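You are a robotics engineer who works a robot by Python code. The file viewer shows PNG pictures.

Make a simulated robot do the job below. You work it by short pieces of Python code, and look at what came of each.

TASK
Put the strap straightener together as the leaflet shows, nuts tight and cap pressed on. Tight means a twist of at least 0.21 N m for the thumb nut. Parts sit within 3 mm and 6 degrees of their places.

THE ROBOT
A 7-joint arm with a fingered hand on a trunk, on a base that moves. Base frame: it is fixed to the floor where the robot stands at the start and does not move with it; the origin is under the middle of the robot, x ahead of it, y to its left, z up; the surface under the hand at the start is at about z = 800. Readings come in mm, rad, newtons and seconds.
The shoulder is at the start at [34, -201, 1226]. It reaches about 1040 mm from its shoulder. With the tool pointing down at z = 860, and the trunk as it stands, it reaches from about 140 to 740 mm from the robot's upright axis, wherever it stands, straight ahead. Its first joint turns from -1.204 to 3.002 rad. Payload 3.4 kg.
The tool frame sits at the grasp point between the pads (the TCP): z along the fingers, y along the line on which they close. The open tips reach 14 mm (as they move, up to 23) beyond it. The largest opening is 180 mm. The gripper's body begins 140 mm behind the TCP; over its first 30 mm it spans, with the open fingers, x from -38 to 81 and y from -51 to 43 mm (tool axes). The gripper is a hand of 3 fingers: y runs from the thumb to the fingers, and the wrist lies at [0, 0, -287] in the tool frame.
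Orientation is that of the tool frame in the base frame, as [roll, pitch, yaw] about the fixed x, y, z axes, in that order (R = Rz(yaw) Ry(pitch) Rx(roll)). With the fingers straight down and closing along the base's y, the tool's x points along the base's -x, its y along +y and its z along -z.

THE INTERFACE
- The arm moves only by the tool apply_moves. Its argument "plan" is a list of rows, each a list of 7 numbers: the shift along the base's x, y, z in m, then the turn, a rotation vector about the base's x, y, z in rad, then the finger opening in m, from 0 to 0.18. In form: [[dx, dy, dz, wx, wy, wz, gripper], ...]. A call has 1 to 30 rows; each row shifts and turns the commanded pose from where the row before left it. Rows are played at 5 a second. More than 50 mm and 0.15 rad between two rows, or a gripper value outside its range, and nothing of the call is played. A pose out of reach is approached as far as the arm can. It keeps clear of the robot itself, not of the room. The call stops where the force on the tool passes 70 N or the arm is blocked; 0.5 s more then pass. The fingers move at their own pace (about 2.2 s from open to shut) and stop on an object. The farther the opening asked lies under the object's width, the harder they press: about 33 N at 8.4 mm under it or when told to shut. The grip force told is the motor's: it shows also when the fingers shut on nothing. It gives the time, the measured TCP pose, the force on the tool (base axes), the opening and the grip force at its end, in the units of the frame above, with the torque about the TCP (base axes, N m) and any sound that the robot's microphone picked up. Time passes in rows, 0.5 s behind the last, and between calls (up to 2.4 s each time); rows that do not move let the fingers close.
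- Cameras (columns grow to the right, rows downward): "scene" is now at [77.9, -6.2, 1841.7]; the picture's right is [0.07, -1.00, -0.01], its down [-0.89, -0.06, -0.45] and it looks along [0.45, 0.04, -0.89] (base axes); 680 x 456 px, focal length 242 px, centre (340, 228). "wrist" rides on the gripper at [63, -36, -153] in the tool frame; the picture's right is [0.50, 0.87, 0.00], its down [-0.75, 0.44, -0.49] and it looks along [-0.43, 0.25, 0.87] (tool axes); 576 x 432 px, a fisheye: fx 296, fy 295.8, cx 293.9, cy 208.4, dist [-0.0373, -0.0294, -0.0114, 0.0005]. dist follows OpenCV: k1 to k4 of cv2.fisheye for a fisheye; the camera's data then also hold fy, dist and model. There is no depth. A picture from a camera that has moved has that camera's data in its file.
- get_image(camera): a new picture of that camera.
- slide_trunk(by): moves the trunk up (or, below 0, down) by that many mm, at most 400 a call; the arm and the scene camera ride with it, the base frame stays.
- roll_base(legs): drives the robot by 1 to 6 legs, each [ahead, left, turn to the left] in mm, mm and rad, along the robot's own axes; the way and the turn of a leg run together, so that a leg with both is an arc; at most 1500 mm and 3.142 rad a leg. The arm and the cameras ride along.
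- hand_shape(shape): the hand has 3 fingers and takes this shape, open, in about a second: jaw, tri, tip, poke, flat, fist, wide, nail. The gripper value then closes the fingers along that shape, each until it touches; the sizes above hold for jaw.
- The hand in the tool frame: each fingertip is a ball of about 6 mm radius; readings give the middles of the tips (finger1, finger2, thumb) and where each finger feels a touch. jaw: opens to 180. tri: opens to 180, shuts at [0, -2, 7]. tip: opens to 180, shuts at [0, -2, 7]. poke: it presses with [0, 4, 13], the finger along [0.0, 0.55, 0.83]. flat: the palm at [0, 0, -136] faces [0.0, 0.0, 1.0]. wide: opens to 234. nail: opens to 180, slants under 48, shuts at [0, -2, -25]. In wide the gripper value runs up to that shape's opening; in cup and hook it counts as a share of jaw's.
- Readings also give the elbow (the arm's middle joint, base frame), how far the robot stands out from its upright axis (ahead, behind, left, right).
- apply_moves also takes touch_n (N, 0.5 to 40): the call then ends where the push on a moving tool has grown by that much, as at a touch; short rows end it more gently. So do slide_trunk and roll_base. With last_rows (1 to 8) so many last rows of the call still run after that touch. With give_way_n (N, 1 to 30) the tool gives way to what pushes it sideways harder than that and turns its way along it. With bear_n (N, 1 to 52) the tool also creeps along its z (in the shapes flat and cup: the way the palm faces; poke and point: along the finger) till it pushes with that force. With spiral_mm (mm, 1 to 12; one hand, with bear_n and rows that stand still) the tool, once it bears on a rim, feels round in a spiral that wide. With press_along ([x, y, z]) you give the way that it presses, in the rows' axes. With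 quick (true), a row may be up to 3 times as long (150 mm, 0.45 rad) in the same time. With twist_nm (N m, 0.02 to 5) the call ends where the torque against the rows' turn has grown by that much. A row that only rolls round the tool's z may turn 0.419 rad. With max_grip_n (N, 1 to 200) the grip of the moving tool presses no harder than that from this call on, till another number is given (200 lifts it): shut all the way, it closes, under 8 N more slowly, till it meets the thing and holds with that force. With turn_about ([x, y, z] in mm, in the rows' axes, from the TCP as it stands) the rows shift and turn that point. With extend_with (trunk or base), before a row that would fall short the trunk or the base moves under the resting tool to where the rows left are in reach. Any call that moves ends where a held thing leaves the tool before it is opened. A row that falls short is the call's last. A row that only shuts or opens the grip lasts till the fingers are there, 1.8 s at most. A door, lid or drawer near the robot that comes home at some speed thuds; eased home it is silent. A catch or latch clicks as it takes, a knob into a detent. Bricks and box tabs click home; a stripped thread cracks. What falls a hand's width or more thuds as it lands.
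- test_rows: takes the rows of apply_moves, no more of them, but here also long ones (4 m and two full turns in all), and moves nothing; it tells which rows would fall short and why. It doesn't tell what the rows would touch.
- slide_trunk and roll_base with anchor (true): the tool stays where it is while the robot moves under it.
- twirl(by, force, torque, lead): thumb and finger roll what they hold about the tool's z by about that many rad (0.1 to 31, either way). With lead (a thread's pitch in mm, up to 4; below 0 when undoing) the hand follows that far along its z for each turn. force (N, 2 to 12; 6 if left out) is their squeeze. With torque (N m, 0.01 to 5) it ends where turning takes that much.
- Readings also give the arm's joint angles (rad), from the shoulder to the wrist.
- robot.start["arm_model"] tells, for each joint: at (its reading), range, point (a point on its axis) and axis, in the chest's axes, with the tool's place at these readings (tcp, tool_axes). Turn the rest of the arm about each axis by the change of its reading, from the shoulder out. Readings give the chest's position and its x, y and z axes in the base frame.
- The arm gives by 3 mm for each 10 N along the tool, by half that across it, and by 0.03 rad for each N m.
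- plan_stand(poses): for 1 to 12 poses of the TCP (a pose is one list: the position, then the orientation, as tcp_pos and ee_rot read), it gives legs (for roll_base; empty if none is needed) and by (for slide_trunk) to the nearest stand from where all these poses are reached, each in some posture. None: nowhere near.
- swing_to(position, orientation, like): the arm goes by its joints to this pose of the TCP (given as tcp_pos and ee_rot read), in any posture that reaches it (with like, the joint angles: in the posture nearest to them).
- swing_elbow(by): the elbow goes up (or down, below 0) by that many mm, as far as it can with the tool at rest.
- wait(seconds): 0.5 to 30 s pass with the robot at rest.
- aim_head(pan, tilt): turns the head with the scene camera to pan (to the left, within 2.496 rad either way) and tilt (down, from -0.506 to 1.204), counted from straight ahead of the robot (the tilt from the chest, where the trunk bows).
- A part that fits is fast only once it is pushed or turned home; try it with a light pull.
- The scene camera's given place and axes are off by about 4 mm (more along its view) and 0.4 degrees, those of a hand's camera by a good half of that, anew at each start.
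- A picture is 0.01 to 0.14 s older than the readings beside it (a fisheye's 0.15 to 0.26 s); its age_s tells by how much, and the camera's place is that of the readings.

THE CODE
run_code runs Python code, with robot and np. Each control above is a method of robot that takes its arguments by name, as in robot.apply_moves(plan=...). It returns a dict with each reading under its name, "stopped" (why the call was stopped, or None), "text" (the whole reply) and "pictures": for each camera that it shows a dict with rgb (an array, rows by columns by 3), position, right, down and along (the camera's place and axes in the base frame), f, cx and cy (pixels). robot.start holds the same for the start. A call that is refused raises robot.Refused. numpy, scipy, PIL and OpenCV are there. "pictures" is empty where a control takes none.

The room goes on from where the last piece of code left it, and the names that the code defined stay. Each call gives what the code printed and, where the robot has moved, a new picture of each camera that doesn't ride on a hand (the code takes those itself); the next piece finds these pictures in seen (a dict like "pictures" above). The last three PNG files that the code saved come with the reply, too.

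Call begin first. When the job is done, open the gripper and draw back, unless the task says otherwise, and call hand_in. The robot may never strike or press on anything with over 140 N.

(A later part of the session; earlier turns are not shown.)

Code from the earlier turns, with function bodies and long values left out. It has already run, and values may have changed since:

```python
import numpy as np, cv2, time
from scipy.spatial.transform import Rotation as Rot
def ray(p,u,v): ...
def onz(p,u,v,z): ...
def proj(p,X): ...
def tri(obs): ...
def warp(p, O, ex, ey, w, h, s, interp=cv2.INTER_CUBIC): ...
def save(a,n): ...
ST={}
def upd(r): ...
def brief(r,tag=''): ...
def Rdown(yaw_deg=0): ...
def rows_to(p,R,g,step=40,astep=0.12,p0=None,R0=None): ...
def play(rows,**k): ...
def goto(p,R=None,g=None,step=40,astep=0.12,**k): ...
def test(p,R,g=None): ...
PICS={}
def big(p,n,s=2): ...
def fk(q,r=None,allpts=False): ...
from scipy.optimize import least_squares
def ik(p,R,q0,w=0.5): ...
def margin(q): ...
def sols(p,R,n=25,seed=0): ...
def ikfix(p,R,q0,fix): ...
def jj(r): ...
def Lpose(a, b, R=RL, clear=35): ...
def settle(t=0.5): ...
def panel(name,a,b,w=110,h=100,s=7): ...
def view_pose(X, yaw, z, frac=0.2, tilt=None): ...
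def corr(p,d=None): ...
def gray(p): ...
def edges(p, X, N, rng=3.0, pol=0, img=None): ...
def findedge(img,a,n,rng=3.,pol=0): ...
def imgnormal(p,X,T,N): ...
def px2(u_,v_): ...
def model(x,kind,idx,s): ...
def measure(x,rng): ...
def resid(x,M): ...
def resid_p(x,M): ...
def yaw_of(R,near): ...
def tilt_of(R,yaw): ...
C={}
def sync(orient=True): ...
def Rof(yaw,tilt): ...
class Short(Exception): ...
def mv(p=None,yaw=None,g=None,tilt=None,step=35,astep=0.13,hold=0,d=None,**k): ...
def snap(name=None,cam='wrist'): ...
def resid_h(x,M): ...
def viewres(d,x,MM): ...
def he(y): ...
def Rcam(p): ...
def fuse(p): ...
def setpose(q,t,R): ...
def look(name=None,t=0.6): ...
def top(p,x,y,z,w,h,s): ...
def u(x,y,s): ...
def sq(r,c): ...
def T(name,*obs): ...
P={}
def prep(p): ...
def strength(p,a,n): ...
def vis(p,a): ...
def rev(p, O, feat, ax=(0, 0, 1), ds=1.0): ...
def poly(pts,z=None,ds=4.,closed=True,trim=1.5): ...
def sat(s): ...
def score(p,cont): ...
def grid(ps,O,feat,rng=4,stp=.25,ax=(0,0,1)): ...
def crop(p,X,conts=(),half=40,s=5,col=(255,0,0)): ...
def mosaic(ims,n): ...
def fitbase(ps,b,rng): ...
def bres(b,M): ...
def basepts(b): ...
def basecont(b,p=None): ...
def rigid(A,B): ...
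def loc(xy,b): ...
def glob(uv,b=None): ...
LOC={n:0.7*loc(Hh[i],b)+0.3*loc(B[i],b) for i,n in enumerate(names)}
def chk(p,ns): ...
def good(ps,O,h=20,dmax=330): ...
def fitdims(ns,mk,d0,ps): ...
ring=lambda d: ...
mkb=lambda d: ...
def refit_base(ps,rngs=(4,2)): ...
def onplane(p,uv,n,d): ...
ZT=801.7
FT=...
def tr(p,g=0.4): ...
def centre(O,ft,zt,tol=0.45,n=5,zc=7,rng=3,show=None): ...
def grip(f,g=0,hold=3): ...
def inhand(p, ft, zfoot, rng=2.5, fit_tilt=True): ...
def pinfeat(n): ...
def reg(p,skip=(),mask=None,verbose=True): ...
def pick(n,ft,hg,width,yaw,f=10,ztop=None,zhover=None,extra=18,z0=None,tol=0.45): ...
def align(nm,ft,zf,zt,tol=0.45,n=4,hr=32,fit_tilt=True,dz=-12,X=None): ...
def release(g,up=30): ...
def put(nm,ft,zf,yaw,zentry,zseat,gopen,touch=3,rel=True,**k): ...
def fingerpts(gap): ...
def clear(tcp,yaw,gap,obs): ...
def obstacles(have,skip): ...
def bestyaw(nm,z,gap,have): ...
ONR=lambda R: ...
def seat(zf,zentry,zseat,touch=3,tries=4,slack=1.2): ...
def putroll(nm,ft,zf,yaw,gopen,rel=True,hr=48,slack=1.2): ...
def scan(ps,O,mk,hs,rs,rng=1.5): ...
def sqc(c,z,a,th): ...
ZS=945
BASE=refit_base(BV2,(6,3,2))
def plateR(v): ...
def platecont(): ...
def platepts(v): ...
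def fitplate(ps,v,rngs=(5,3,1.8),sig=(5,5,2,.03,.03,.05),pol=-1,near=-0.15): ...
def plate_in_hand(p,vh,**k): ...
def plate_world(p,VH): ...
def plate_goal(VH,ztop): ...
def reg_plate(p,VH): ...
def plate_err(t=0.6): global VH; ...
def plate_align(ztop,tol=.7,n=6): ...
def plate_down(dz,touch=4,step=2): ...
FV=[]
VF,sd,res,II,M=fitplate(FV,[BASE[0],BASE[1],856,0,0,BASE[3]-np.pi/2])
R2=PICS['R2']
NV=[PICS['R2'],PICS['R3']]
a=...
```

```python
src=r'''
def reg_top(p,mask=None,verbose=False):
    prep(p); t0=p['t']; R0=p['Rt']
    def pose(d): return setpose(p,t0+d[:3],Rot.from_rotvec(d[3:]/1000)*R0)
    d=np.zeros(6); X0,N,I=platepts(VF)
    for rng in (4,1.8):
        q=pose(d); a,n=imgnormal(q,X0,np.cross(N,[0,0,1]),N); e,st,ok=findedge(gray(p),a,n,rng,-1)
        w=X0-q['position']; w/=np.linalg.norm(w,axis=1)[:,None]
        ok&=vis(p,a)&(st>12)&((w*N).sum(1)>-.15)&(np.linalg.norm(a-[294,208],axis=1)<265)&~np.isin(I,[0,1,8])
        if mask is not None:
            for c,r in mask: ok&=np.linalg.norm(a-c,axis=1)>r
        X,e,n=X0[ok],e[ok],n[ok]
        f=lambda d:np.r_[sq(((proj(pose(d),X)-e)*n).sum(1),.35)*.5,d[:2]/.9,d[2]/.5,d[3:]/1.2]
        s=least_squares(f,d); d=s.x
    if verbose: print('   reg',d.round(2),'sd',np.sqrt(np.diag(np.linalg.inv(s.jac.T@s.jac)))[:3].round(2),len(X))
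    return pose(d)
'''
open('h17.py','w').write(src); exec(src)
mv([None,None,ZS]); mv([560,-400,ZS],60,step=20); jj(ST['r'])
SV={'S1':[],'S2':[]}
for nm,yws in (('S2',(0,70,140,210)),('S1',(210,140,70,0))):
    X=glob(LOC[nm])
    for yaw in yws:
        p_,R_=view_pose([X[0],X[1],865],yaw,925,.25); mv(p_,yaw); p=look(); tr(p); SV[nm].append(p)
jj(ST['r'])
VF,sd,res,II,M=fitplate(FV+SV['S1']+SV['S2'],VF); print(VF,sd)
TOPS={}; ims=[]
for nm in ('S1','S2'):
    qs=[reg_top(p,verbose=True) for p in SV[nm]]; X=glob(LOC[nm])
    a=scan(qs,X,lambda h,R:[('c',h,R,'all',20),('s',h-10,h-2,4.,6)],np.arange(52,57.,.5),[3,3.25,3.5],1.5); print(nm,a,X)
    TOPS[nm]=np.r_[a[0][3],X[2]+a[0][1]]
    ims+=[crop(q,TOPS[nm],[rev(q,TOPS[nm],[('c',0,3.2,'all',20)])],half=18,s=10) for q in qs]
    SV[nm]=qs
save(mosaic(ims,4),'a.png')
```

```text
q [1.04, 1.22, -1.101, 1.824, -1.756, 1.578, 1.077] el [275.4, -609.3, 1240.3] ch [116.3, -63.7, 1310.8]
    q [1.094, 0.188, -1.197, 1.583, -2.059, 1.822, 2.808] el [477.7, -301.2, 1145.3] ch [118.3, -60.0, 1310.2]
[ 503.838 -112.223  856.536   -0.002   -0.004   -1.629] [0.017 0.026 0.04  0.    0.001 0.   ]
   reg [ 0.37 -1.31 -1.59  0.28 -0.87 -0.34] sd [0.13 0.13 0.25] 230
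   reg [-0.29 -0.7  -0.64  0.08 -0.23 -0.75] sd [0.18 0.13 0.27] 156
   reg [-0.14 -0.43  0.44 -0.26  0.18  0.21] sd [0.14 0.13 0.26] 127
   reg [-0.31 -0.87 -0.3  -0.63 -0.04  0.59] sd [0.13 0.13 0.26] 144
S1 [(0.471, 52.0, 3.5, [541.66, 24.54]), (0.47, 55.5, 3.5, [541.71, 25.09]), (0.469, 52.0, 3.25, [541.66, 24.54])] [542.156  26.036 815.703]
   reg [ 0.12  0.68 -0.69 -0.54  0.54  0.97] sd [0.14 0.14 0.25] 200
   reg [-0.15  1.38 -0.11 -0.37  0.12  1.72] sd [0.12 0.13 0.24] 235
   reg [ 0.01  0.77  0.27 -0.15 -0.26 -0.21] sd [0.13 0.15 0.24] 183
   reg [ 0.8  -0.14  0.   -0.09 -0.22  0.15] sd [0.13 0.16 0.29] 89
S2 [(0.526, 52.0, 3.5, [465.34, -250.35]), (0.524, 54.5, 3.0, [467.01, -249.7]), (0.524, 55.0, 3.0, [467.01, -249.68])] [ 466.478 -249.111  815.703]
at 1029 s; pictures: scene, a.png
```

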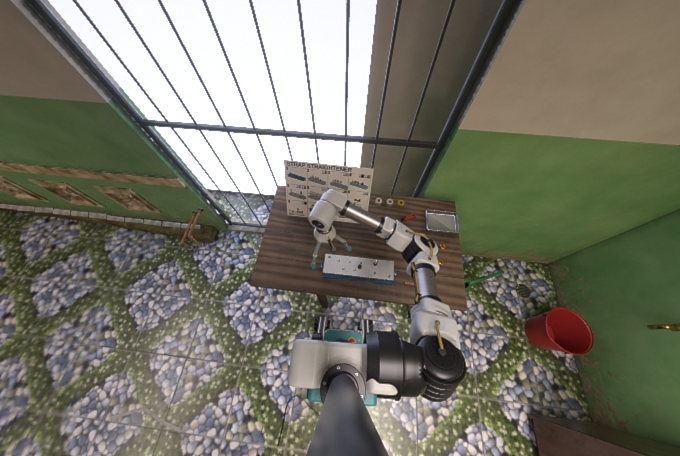

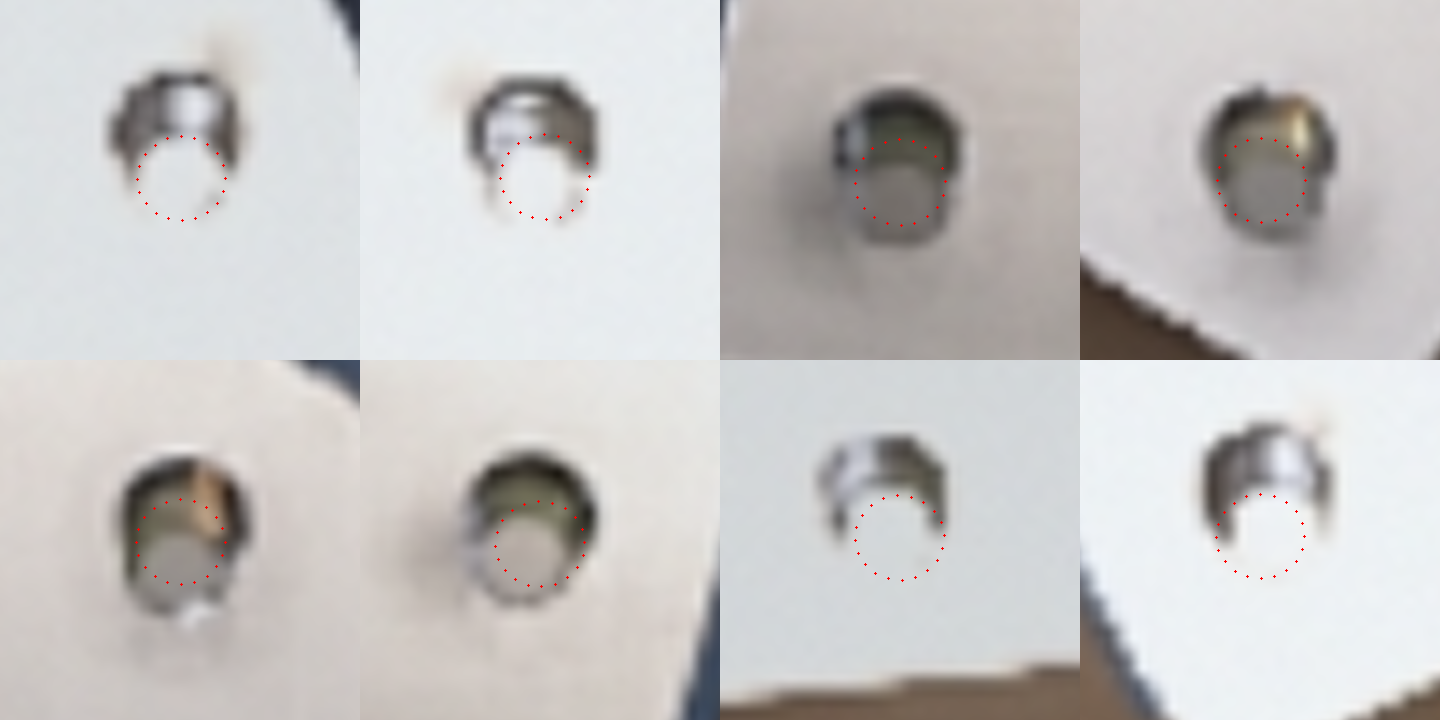

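```python
TOPS={'S1':np.array([541.9,25.3,870.3]),'S2':np.array([466.6,-249.6,870.3])}
FT['t']=[('c',14.8,14.5,'all',48),('c',14.8,4.1,'all',24)]
src=r'''
def align_top(X,ft,zf,zt,tol=0.4,n=6,hr=40,dz=0):
    for i in range(n):
        p=look(t=0.5); q=reg_top(p,mask=[(proj(p,p['t']+[0,0,dz]),hr)],verbose=(i==0))
        f0,a0,sc,im=inhand(p,ft,zf,4,False)
        e=(X-(q['t']+q['Rt'].apply(f0)))[:2]; ez=zt-q['t'][2]; tl=tilt_of(q['Rt'],C['yaw'])
        print('   align foot',f0[:2].round(2),'tilt',(tl[:2]*1000).round(1),'sc %.2f'%sc,'err',e.round(2),round(ez,1),'gap',ST['r']['finger_gap'])
        if np.linalg.norm(e)<tol: break
        if i<n-1: mv(d=[*(e*.8),ez*.7 if abs(ez)>1 else 0])
    return q,e,im,f0
'''
open('h18.py','w').write(src); exec(src)
mv([None,None,ZS]); mv([540,-300,ZS],150)
zf,im0=pick('n2',FT['t'],10,29,200,f=10,extra=14,tol=.5)
X=TOPS['S2']; mv([540,-400,ZS],230); mv([X[0],X[1],ZS],262); jj(ST['r']); mv([None,None,X[2]+5+zf],step=15)
q,e,im,f0=align_top(X,FT['t'],zf,X[2]+4+zf); print(zf); print(ST['r']['text'])
save(im0,'a.png'); save(im,'b.png')
```

```text
n2 seen [ 564.1 -510.4] moved [-1.3 -0. ] sc 0.85
   centre [ 564.11 -510.75] sc 0.84 err [ 0.95 -0.24] 0.9 tilt [ 0.7 -0.2]
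   centre [ 564.1  -510.65] sc 0.83 err [-1.15 -0.27] -1.5 tilt [-0.5 -0.6]
   centre [ 565.22 -510.49] sc 0.82 err [0.25 0.45] 1.2 tilt [-1.2  0.3]
   centre [ 564.94 -511.01] sc 0.82 err [0.22 0.38] -0.1 tilt [-0.6 -0.5]
grip p [ 565.  -511.7  818.8] rot [3.141 0.    0.346] F [0.6, -0.1, 0.6] T [0.04, 0.03, 0.03] gap 25.9 gf 7.1 stop: None
    q [1.232, 1.054, -1.384, 2.189, -1.784, 1.576, -1.892] el [337.4, -579.1, 1242.2] ch [118.0, -62.1, 1309.7]
   reg [ 0.57 -0.09  0.5  -0.33 -0.22  0.19] sd [0.12 0.14 0.25] 88
   align foot [-0.22 -0.08] tilt [-0.8  0.1] sc 0.70 err [0.08 0.16] -1.2 gap 25.4
17.17571511862519
time: 1055.4
tcp_pos: [465.8, -249.9, 891.8]
ee_rot: [3.141, 0.001, 1.43]
force: [0.5, 0.6, -0.6]
mean force: [0.04, 0.11, -0.71]
ft_torque: [0.01, 0.01, 0.02]
finger_gap: 25.4
gripper_force: 6.5
shape: tip
fingertips: [[15.7, 9.7, 7.6], [-15.9, 8.4, 7.0], [0.2, -18.9, 7.3]]
touch: [[12.5, 8.2, 7.2], [-12.1, 7.1, 7.4], [0.6, -15.0, 7.7]]
joint angles: [1.145, 1.04, -1.431, 2.147, -1.888, 1.494, -1.902]
elbow: [336.0, -572.9, 1222.3]
trunk travel left (down, up): [-416.0, 126.0]
robot x, y, heading: [108.6, -57.7, -0.01]
stands out: [464.0, 287.0, 271.0, 595.0]
chest position: [116.8, -63.9, 1310.2]
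chest axes: [[0.9999, -0.0062, -0.0126], [0.0063, 1.0, 0.0048], [0.0126, -0.0049, 0.9999]]
head pan, tilt: [0.068, 1.1]
at 1055 s; pictures: scene, a.png, b.png
```

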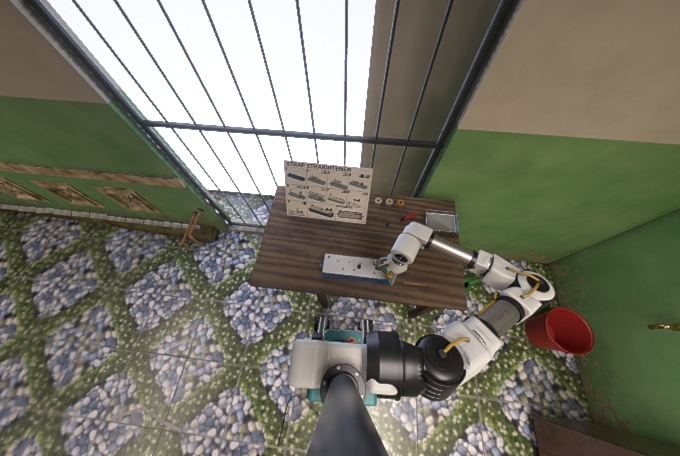

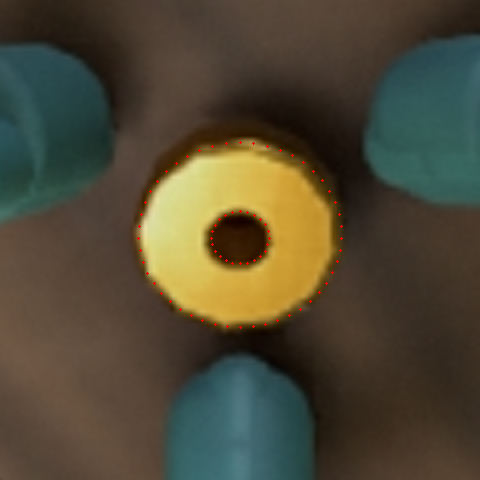

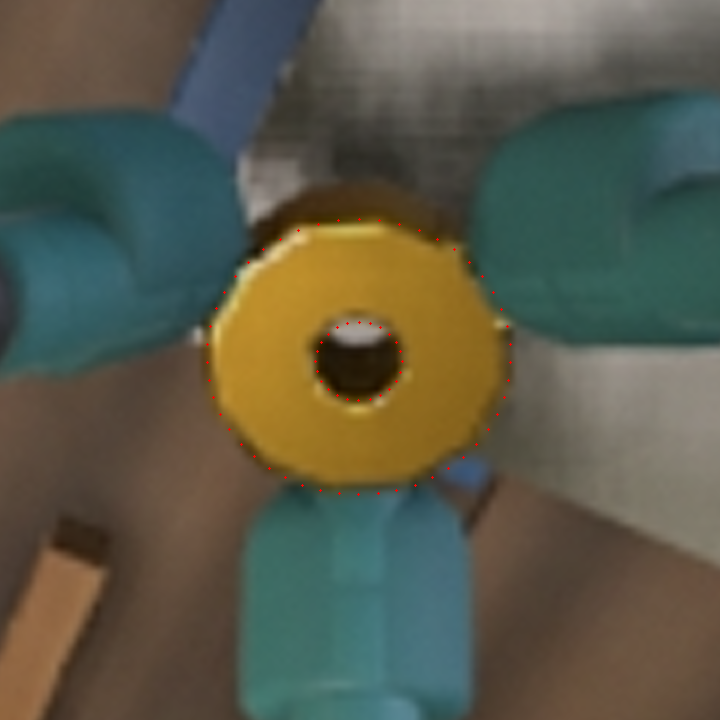

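```python
r=mv(d=[0,0,-14],step=1,touch_n=2.5); brief(r)
p=look(); q=reg_top(p,mask=[(proj(p,p['t']),40)],verbose=True); f0,a0,sc,im=inhand(p,FT['t'],zf,4,False)
print('foot',q['t']+q['Rt'].apply(f0),X,ST['r']['mean force']); save(im,'a.png')
```

```text
p [ 466.  -251.1  880.1] rot [3.141 0.001 1.43 ] F [-0.6, -0.3, 0.6] T [0.02, -0.03, 0.02] gap 24.9 gf 7.2 stop: None
   reg [ 0.96  0.34  0.05 -0.35 -0.03  0.43] sd [0.11 0.13 0.23] 84
foot [ 467.165 -250.055  862.597] [ 466.6 -249.6  870.3] [-0.25, 0.07, -0.63]
at 1059 s; pictures: scene, a.png
```

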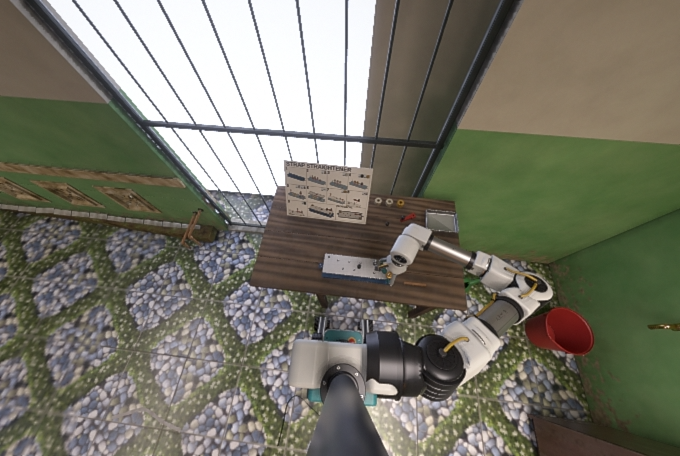

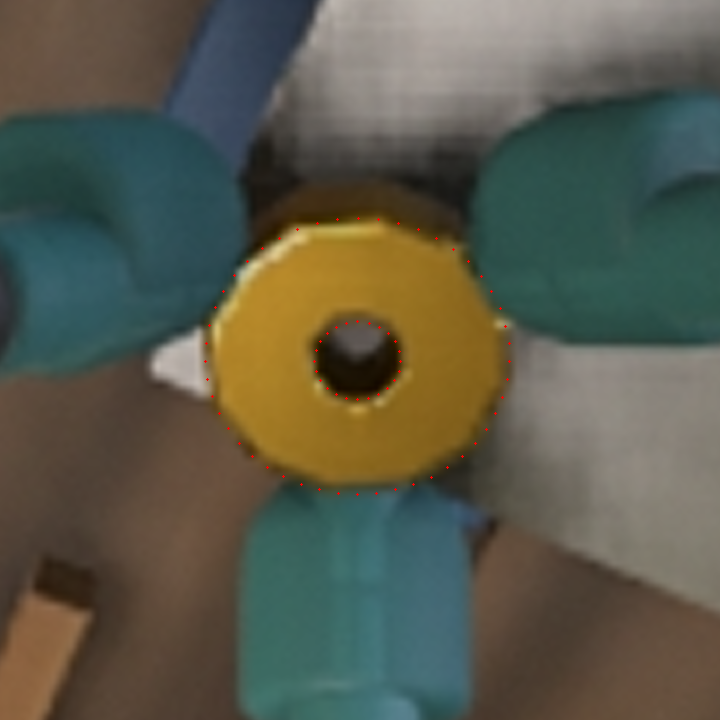

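```python
r=mv(d=[0,0,-8],step=1,touch_n=2.5); brief(r)
p=look(); q=reg_top(p,mask=[(proj(p,p['t']),40)],verbose=True); f0,a0,sc,im=inhand(p,FT['t'],zf,4,False)
print('foot',q['t']+q['Rt'].apply(f0),X,ST['r']['mean force'],f0); save(im,'a.png')
```

```text
! ["stopped in row 5: the force on the tool changed by as much as was asked; the commanded pose now lies on the row's line, as far along as the tool got"]
 p [ 466.5 -251.8  876.5] rot [3.141 0.001 1.43 ] F [0.7, -0.8, 0.8] T [0.0, 0.0, -0.02] gap 26.5 gf 7.8 stop: stopped in row 5: the force on the tool changed by as much as was asked; the commanded pose now lies on the row's line, as far along as the tool got
   reg [ 0.74  0.57  0.11 -0.38 -0.01  0.23] sd [0.11 0.13 0.22] 85
foot [ 467.103 -250.627  859.962] [ 466.6 -249.6  870.3] [1.14, -1.14, 0.88] [-0.693 -0.052 17.176]
at 1061 s; pictures: scene, a.png
```

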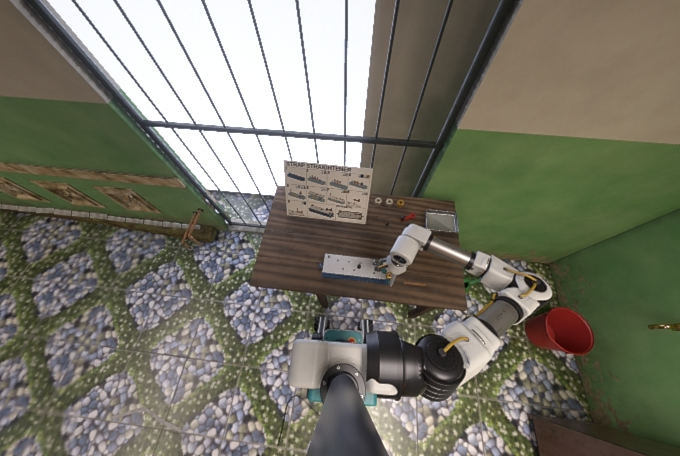

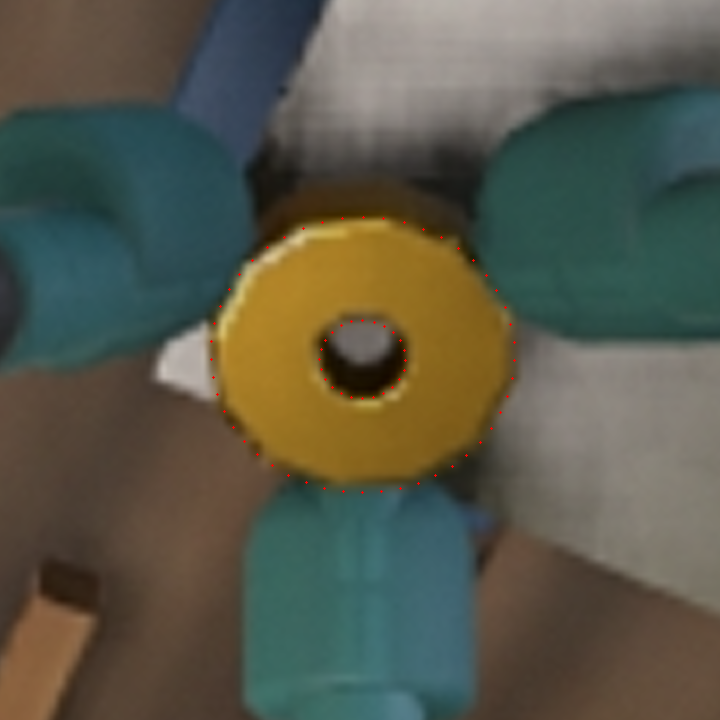

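```python
src=r'''
def nutstate(X,tag=''):
    p=look(t=0.6); q=reg_top(p,mask=[(proj(p,p['t']),40)]); f0,a0,sc,im=inhand(p,FT['t'],zf,4,False)
    ft=q['t']+q['Rt'].apply(f0)
    print(tag,'yaw %.0f'%C['yaw'],'tcp',(q['t']-[X[0],X[1],0]).round(1),'foot',(ft-[X[0],X[1],0]).round(1),'F',ST['r']['mean force'],'T',ST['r']['ft_torque'],'gap',ST['r']['finger_gap'],ST['r']['gripper_force'],'j7',ST['r']['joint angles'][6])
    return q,im
def turn(deg,astep=.15,**k):
    y0=C['yaw']; pxy=C['p'][:2].copy()
    r=mv(yaw=y0-deg,tilt=C['tilt']*0,astep=astep,**k)
    C['p'][:2]=pxy
    if r['stopped']: C['yaw']=yaw_of(ST['R'],y0-deg/2)
    print('   turn end T',r['ft_torque'],'F',r['force'])
    return r
'''
open('h19.py','w').write(src); exec(src)
ims=[]
for i in range(3):
    r=turn(88,bear_n=3,twist_nm=0.12,max_grip_n=14)
    q,im=nutstate(X); ims.append(cv2.resize(im,(480,480)))
    if r['stopped']: break
save(mosaic(ims,3),'a.png')
```

```text
turn end T [-0.02, -0.01, 0.03] F [-2.1, -1.2, 0.4]
 yaw 174 tcp [  0.   -0.2 876.5] foot [ -0.8  -1.3 859.3] F [-2.13, -0.61, 0.81] T [0.0, 0.04, 0.02] gap 26.4 14.3 j7 -0.405
   turn end T [0.01, 0.02, 0.03] F [0.4, 0.5, 2.7]
 yaw 86 tcp [ -0.3   0.3 875.5] foot [ -0.6   1.4 858.3] F [0.05, 0.5, 2.83] T [0.0, 0.01, 0.06] gap 26.4 13.7 j7 1.1
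   turn end T [-0.02, 0.01, 0.01] F [1.3, -1.6, 1.5]
 yaw -2 tcp [  0.3   0.5 875.1] foot [  1.1   0.6 857.9] F [1.19, -0.56, 1.96] T [-0.03, -0.02, 0.02] gap 26.5 9.2 j7 2.578
at 1072 s; pictures: scene, a.png
```

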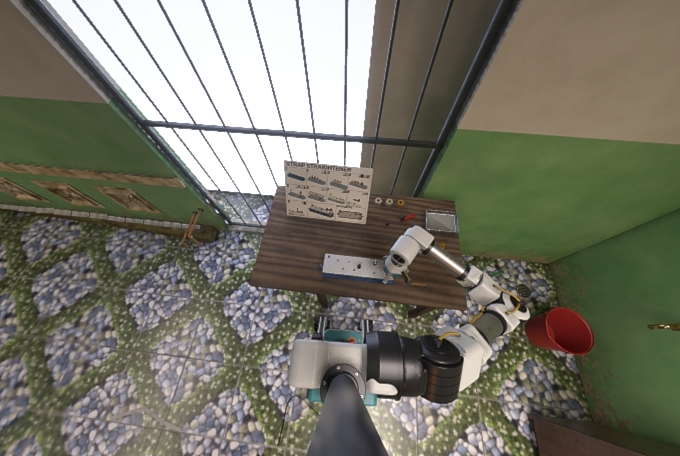

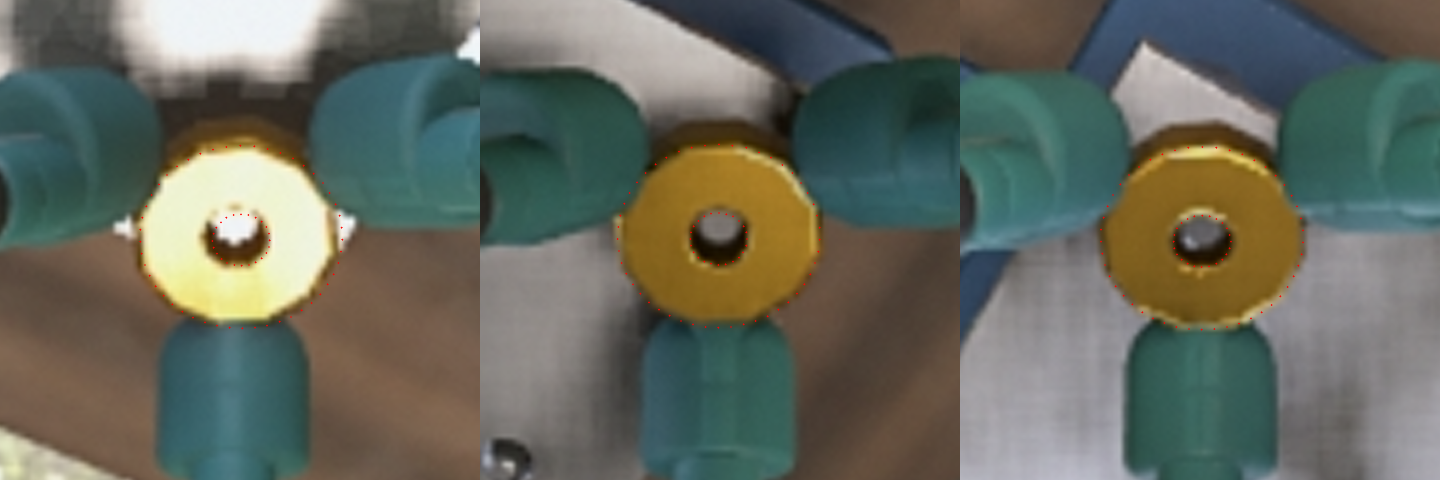

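```python
src=r'''
def nut_height(qs,X):
    O=np.array([X[0],X[1],856.]); ft=lambda h:[('c',h,14.5,'all',48),('c',h,4.3,'all',24)]
    obs=[]
    for q in qs:
        Q,sc=grid([q],O,ft(16),4); obs.append((q,*proj(q,Q+[0,0,16])))
    T,e=tri(obs); print('   nut top',(T-[X[0],X[1],0]).round(2),'res',np.abs(e).max().round(2)); return T
def windback(X,y1=262,zt=None,g=42):
    mv(g=g,hold=1); mv([X[0],X[1],None]); qs=[]; y0=C['yaw']
    for yw in np.linspace(y0,y1,4):
        mv(yaw=yw,astep=.3); p=look(t=.5); q=reg_top(p,mask=[(proj(p,p['t']),40)]); qs.append(q); C['p']+=.3*(q['t']-C['p'])
    T=nut_height(qs,X)
    zt=T[2]+2.2 if zt is None else zt
    for i in range(4):
        e=np.array([T[0],T[1],zt])-q['t']
        if np.linalg.norm(e[:2])<.5 and abs(e[2])<.7: break
        mv(d=e*.85); p=look(t=.5); q=reg_top(p,mask=[(proj(p,p['t']),40)])
    return T,q
'''
open('h20.py','w').write(src); exec(src)
NT=[]
T,q=windback(X); NT.append(T[2]); im0=crop(q,q['t'],half=60,s=4)
r=grip(14)
r=turn(264,bear_n=3,twist_nm=0.12,max_grip_n=14); q,im=nutstate(X)
save(np.hstack([im0,cv2.resize(im,(480,480))]),'a.png')
```

```text
nut top [ -0.06   0.11 875.61] res 0.61
grip p [ 465.8 -250.6  877.3] rot [3.14  0.002 1.429] F [-1.3, -0.1, -1.2] T [0.01, 0.0, 0.02] gap 27.6 gf 9.6 stop: None
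   turn end T [0.03, 0.04, 0.0] F [0.6, -2.7, 3.7]
 yaw -2 tcp [ -0.2   0.3 875.1] foot [  0.7   0.4 858. ] F [0.33, -2.16, 3.24] T [0.0, -0.02, 0.04] gap 28.1 14.3 j7 2.56
at 1094 s; pictures: scene, a.png
```

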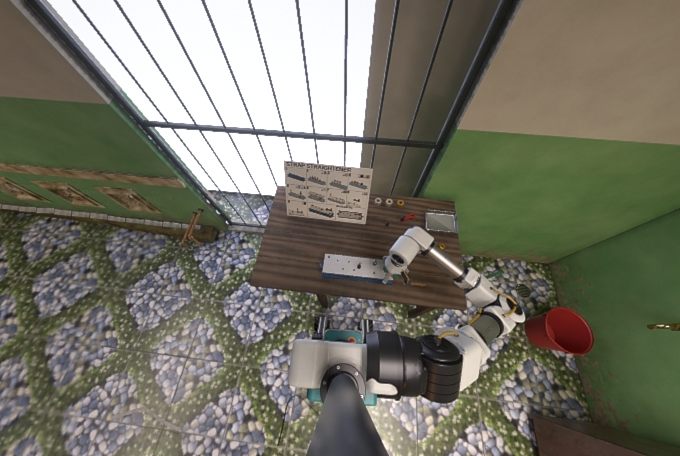

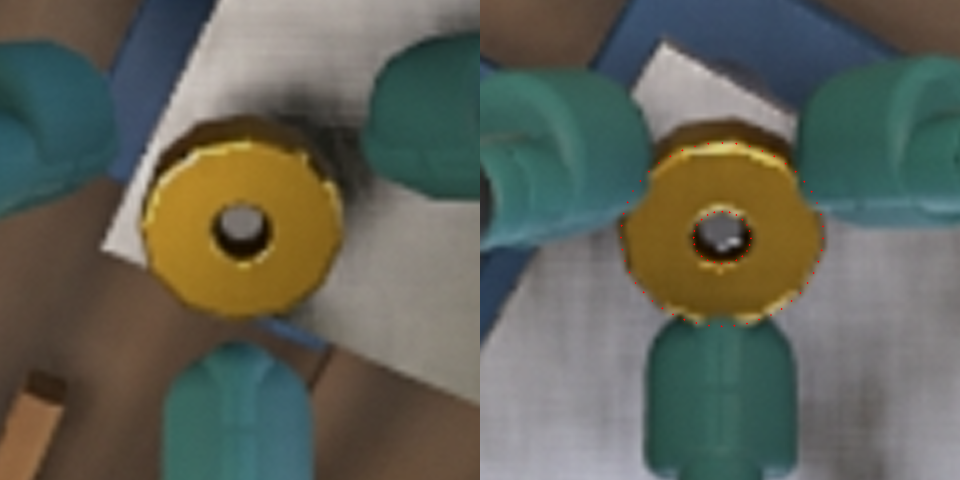

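```python
for k in range(3):
    T,q=windback(X); NT.append(T[2])
    r=grip(14)
    r=turn(264,bear_n=3,twist_nm=0.12,max_grip_n=14); q,im=nutstate(X)
    if r['stopped']: break
print(np.round(NT,2)); save(im,'a.png')
```

```text
nut top [  0.2    0.08 874.29] res 0.65
grip p [ 466.3 -250.9  875.8] rot [-3.14   0.     1.433] F [-2.1, -0.3, 0.2] T [0.01, 0.02, 0.01] gap 26.7 gf 13.9 stop: None
   turn end T [0.0, -0.01, 0.04] F [0.4, -1.5, 4.0]
 yaw -2 tcp [ -0.4   0.4 873.9] foot [  0.9   0.5 856.8] F [0.37, -1.93, 3.82] T [0.0, 0.0, 0.05] gap 27.3 14.0 j7 2.536
   nut top [  0.23   0.05 873.38] res 0.63
grip p [ 465.9 -249.4  874.4] rot [-3.139  0.     1.427] F [-1.9, 0.2, -0.4] T [0.01, 0.02, -0.01] gap 25.9 gf 10.0 stop: None
   turn end T [0.02, 0.03, 0.03] F [-1.2, -3.2, 2.6]
 yaw -2 tcp [ -0.1  -1.4 873.8] foot [  0.5   0.3 856.6] F [-1.04, -2.53, 3.36] T [-0.04, -0.01, 0.01] gap 26.4 14.3 j7 2.506
   nut top [  0.19   0.2  872.35] res 0.52
grip p [ 466.7 -250.2  874.1] rot [-3.138  0.002  1.43 ] F [-2.1, 1.4, 0.2] T [0.01, 0.02, 0.01] gap 24.6 gf 14.0 stop: None
   turn end T [-0.03, -0.01, 0.03] F [-0.9, -1.4, 2.5]
 yaw -2 tcp [ -0.   -0.3 872.1] foot [  0.9   0.3 854.9] F [0.0, -1.65, 2.72] T [-0.02, 0.0, 0.04] gap 24.9 14.4 j7 2.489
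[875.61 874.29 873.38 872.35]
at 1164 s; pictures: scene, a.png
```

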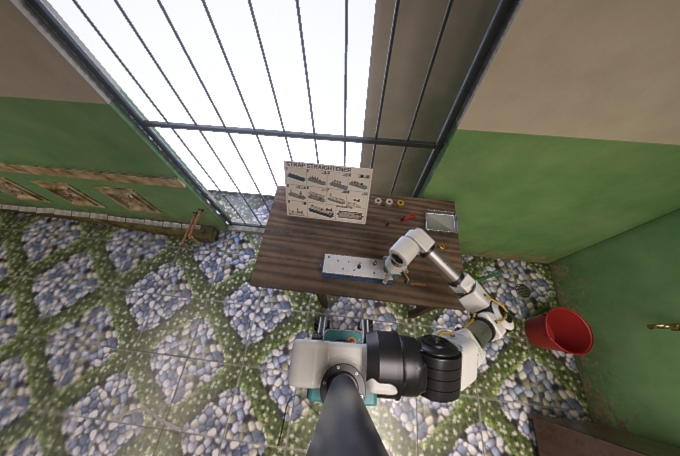

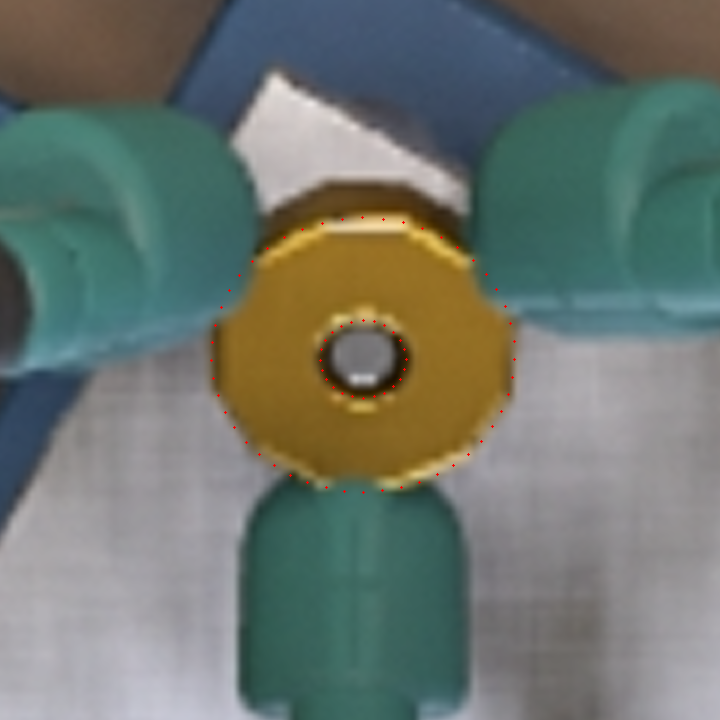

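```python
for k in range(2):
    T,q=windback(X); NT.append(T[2]); jj(ST['r'])
    r=grip(18)
    for j in range(3):
        r=turn(88,astep=.06,bear_n=2,twist_nm=0.12,max_grip_n=18); q,im=nutstate(X)
        if r['stopped']: break
    if r['stopped']: break
print(np.round(NT,2)); save(im,'a.png'); print(ST['r']['text'])
```

```text
nut top [  0.27   0.11 871.18] res 0.86
    q [0.935, 1.018, -1.243, 2.124, -1.974, 1.546, -1.944] el [320.6, -568.5, 1186.6] ch [116.3, -62.9, 1312.9]
grip p [ 466.5 -248.1  872.4] rot [ 3.141 -0.002  1.424] F [-3.4, -0.3, -0.3] T [0.0, 0.06, 0.03] gap 26.1 gf 18.3 stop: None
   turn end T [0.02, -0.05, 0.04] F [1.7, 0.9, 2.3]
 yaw 174 tcp [  0.5   0.2 872.2] foot [  0.   -0.3 855. ] F [1.9, -1.02, 1.77] T [-0.01, 0.0, -0.01] gap 26.0 18.1 j7 -0.456
   ! ['stopped in row 20: the torque grew by the amount asked; the commanded pose is now the measured one']
   turn end T [-0.01, -0.07, 0.17] F [0.9, -2.5, 0.4]
 yaw 109 tcp [ -0.4  -0.4 871.9] foot [ -0.9   1.  854.7] F [0.91, -1.61, 0.75] T [0.0, -0.05, 0.13] gap 25.5 17.8 j7 0.637
[875.61 874.29 873.38 872.35 871.18]
time: 1192.0
tcp_pos: [465.7, -249.5, 871.3]
ee_rot: [-3.137, 0.001, -1.236]
force: [0.7, -1.2, 0.9]
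mean force: [0.91, -1.61, 0.75]
ft_torque: [0.0, -0.05, 0.13]
finger_gap: 25.5
gripper_force: 17.8
shape: tip
fingertips: [[14.8, 8.5, 6.4], [-17.0, 7.5, 6.0], [-0.1, -17.8, 7.2]]
touch: [[12.2, 6.7, 6.4], [-13.1, 7.0, 5.6], [0.5, -14.9, 7.1]]
joint angles: [0.67, 0.962, -0.927, 2.135, -2.059, 1.684, 0.637]
elbow: [293.4, -560.6, 1135.7]
trunk travel left (down, up): [-420.0, 123.0]
robot x, y, heading: [108.6, -57.7, -0.01]
stands out: [460.0, 287.0, 271.0, 590.0]
chest position: [117.0, -63.7, 1313.3]
chest axes: [[0.9999, -0.0062, -0.0119], [0.0063, 1.0, 0.0052], [0.0118, -0.0052, 0.9999]]
head pan, tilt: [0.068, 1.1]
at 1192 s; pictures: scene, a.png
```

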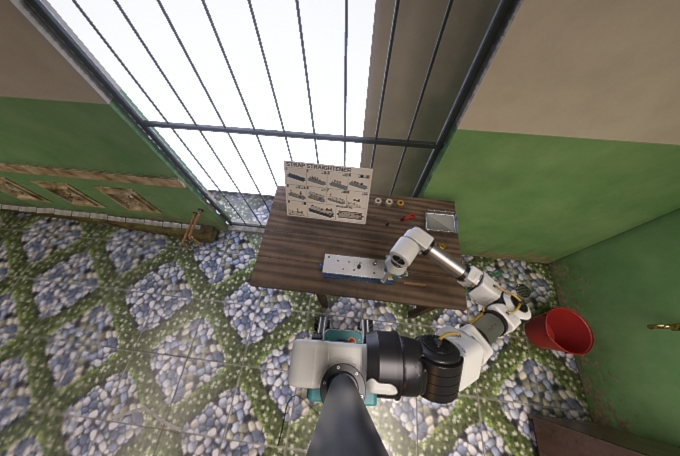

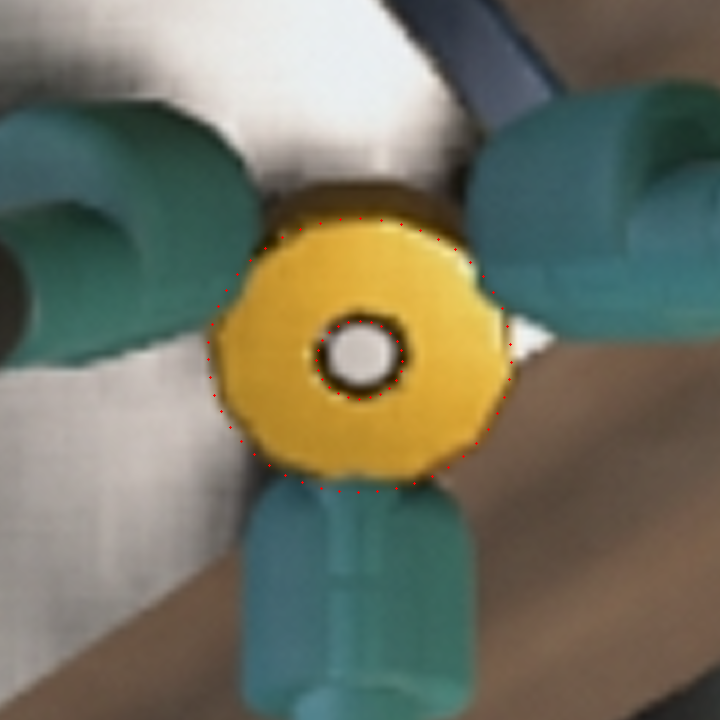

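```python
src=r'''
def tq(n=4):
    T=[settle(.5)['ft_torque'] for i in range(n)]; return np.mean(T,0)
def tighten(target=.31,stepdeg=3,n=16,f=25):
    for i in range(n):
        r=mv(yaw=C['yaw']-stepdeg,max_grip_n=f,astep=.03); T=tq(3)
        print('   yaw %.1f meas %.1f'%(C['yaw'],yaw_of(ST['R'],C['yaw'])),'T',T,'end',r['ft_torque'][2],'F',ST['r']['mean force'],'gap',ST['r']['finger_gap'],ST['r']['gripper_force'])
        if T[2]>target or r['stopped']: break
    return T
'''
open('h21.py','w').write(src); exec(src)
print(tq(4)); pA=look()
T=tighten(n=8)
pB=look(); save(np.hstack([top(reg_top(p_),X[0],X[1],870.7,50,50,12) for p_ in (pA,pB)]),'a.png')
```

```text
[-0.038 -0.048  0.143]
   yaw 106.2 meas 106.4 T [-0.043 -0.047  0.167] end 0.16 F [1.39, -2.33, 0.04] gap 26.1 24.7
   yaw 103.2 meas 103.4 T [-0.023 -0.043  0.157] end 0.19 F [2.67, -0.34, -0.45] gap 26.1 25.0
   yaw 100.2 meas 100.4 T [-0.023 -0.05   0.173] end 0.15 F [1.36, 0.13, 0.71] gap 26.1 24.5
   yaw 97.2 meas 97.6 T [-0.02  -0.053  0.17 ] end 0.2 F [0.65, -0.46, -0.27] gap 25.6 25.0
   yaw 94.2 meas 94.5 T [-0.03  -0.033  0.173] end 0.2 F [0.53, -2.45, 0.15] gap 25.6 25.1
   yaw 91.2 meas 91.6 T [-0.027 -0.027  0.213] end 0.23 F [1.08, -0.47, 0.07] gap 26.1 25.0
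   yaw 88.2 meas 88.5 T [-0.02  -0.05   0.217] end 0.2 F [0.22, -0.35, -0.01] gap 26.1 25.0
   yaw 85.2 meas 85.3 T [-0.05 -0.04  0.22] end 0.25 F [-0.05, -2.9, 0.2] gap 26.1 24.7
at 1216 s; pictures: scene, a.png
```

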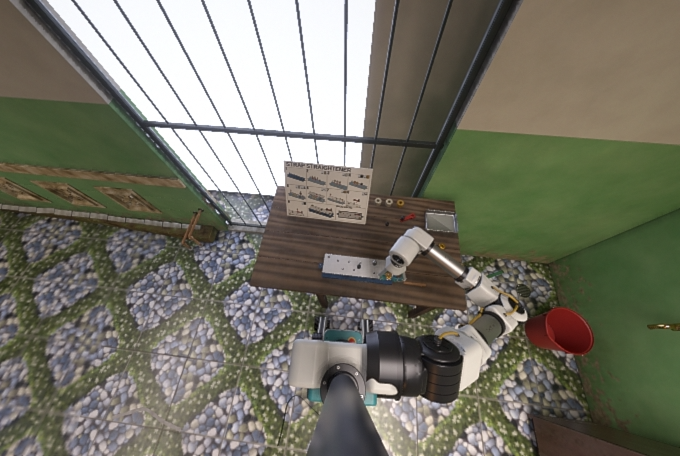

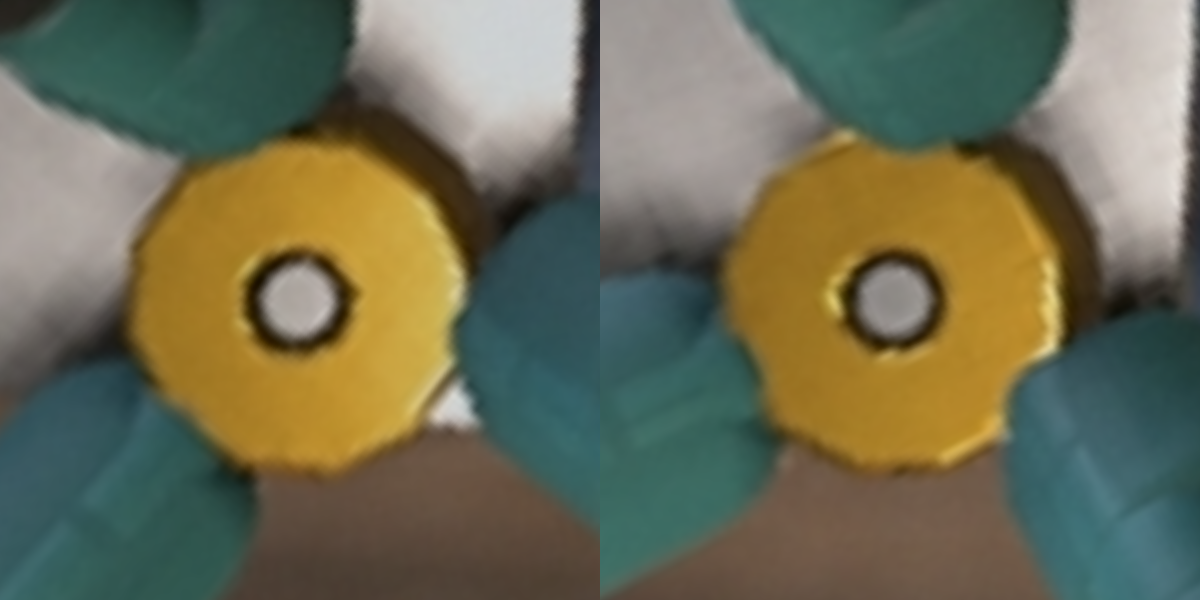

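```python
T=tighten(target=.305,stepdeg=4,n=10); print(tq(6))
pB=look(); save(top(reg_top(pB),X[0],X[1],870.7,50,50,12),'a.png')
```

```text
yaw 81.2 meas 81.6 T [-0.047 -0.033  0.247] end 0.26 F [0.51, -3.35, -0.38] gap 26.1 24.7
   yaw 77.2 meas 77.6 T [-0.053 -0.073  0.27 ] end 0.26 F [0.18, -0.87, 0.11] gap 26.1 24.8
   yaw 73.2 meas 73.5 T [-0.047 -0.037  0.273] end 0.28 F [0.92, -3.1, -0.13] gap 26.1 25.2
   yaw 69.2 meas 69.5 T [-0.037 -0.04   0.3  ] end 0.27 F [0.62, -3.0, 0.31] gap 26.1 24.7
   yaw 65.2 meas 65.6 T [-0.043 -0.04   0.307] end 0.31 F [0.97, -2.45, 0.16] gap 26.1 25.6
[-0.033 -0.045  0.313]
at 1234 s; pictures: scene, a.png
```

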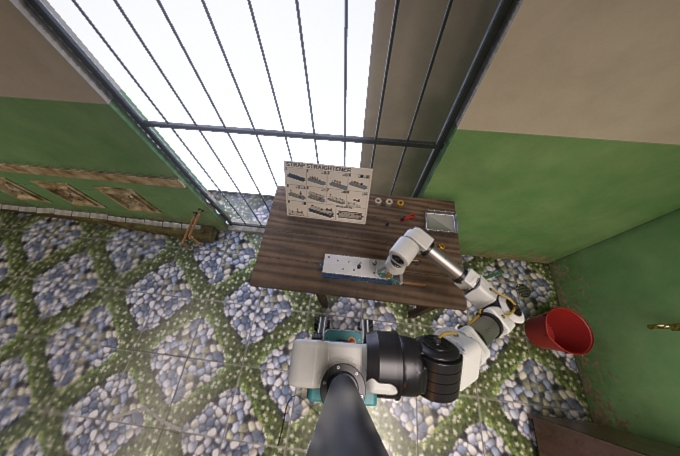

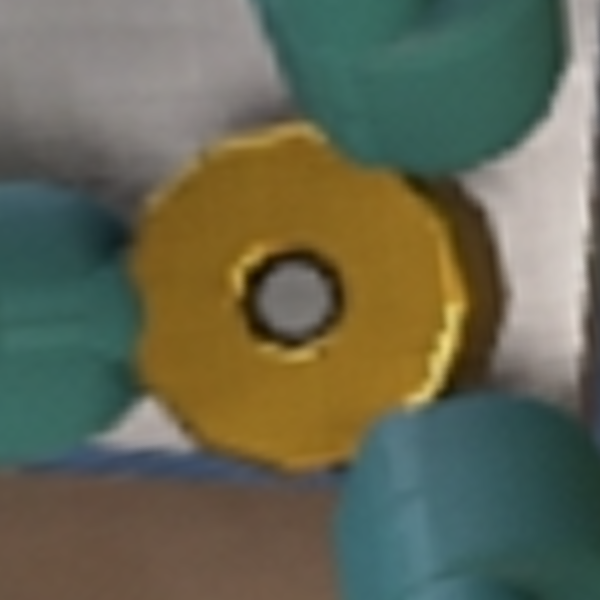

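```python
mv(g=44,hold=1); print('zero',tq(5))
mv(d=[0,0,24],step=8); mv([None,None,ZS]); p=look(); tr(p,.7)
r=upd(robot.swing_elbow(by=90)); jj(r)
mv([560,-400,ZS],130,step=25); jj(ST['r'])
zf,im0=pick('n1',FT['t'],10,29,180,f=10,extra=14,tol=.5); jj(ST['r'])
X=TOPS['S1']; mv([600,-350,ZS],220); mv([X[0],X[1],ZS],290); jj(ST['r']); mv([None,None,X[2]+5+zf],step=15)
q,e,im,f0=align_top(X,FT['t'],zf,X[2]+4+zf); print(zf); jj(ST['r'])
save(im0,'a.png'); save(im,'b.png')
```

```text
zero [-0.012  0.018 -0.01 ]
    q [1.257, 1.061, -1.41, 2.189, -1.775, 1.562, 1.546] el [339.9, -582.7, 1246.6] ch [117.2, -63.0, 1309.0]
    q [1.279, 1.248, -1.407, 1.827, -1.7, 1.473, -0.127] el [279.1, -612.5, 1278.4] ch [117.1, -65.1, 1313.0]
n1 seen [ 647.3 -529.2] moved [-0.1  0.1] sc 0.85
   centre [ 647.   -530.13] sc 0.84 err [-0.46 -0.23] 0.8 tilt [ 3.1 -2.4]
   centre [ 646.98 -530.21] sc 0.83 err [-0.54 -0.31] 0.7 tilt [ 3.1 -2.4]
   centre [ 647.12 -529.76] sc 0.81 err [0.73 0.12] 1.0 tilt [ 3.  -1.8]
   centre [ 646.86 -529.93] sc 0.83 err [-0.65  0.12] -0.4 tilt [ 2.4 -1.4]
   centre [ 647.81 -529.38] sc 0.82 err [0.6  0.33] -0.0 tilt [ 3.4 -2. ]
grip p [ 647.6 -529.8  819. ] rot [-3.137 -0.002 -0.002] F [0.9, 0.0, 0.4] T [0.0, -0.01, 0.02] gap 27.1 gf 10.1 stop: None
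    q [1.292, 1.19, -1.372, 1.34, -1.662, 1.475, -1.433] el [297.2, -600.5, 1272.2] ch [116.5, -64.4, 1315.8]
    q [1.386, 0.255, -1.548, 1.653, -1.763, 1.559, -2.096] el [505.6, -325.2, 1239.8] ch [119.7, -60.9, 1313.0]
   reg [-0.28 -0.98  0.16 -0.77  0.04 -0.21] sd [0.11 0.12 0.25] 149
   align foot [ 0.46 -0.67] tilt [4.5 1.8] sc 0.73 err [ 1.26 -0.1 ] 0.2 gap 27.2
   align foot [ 0.48 -0.68] tilt [5. 2.] sc 0.75 err [ 0.22 -0.18] -0.9 gap 27.2
17.568678999932956
    q [1.325, 0.255, -1.593, 1.611, -1.822, 1.492, -2.124] el [501.1, -326.5, 1216.5] ch [119.6, -60.9, 1313.0]
at 1271 s; pictures: scene, a.png, b.png
```

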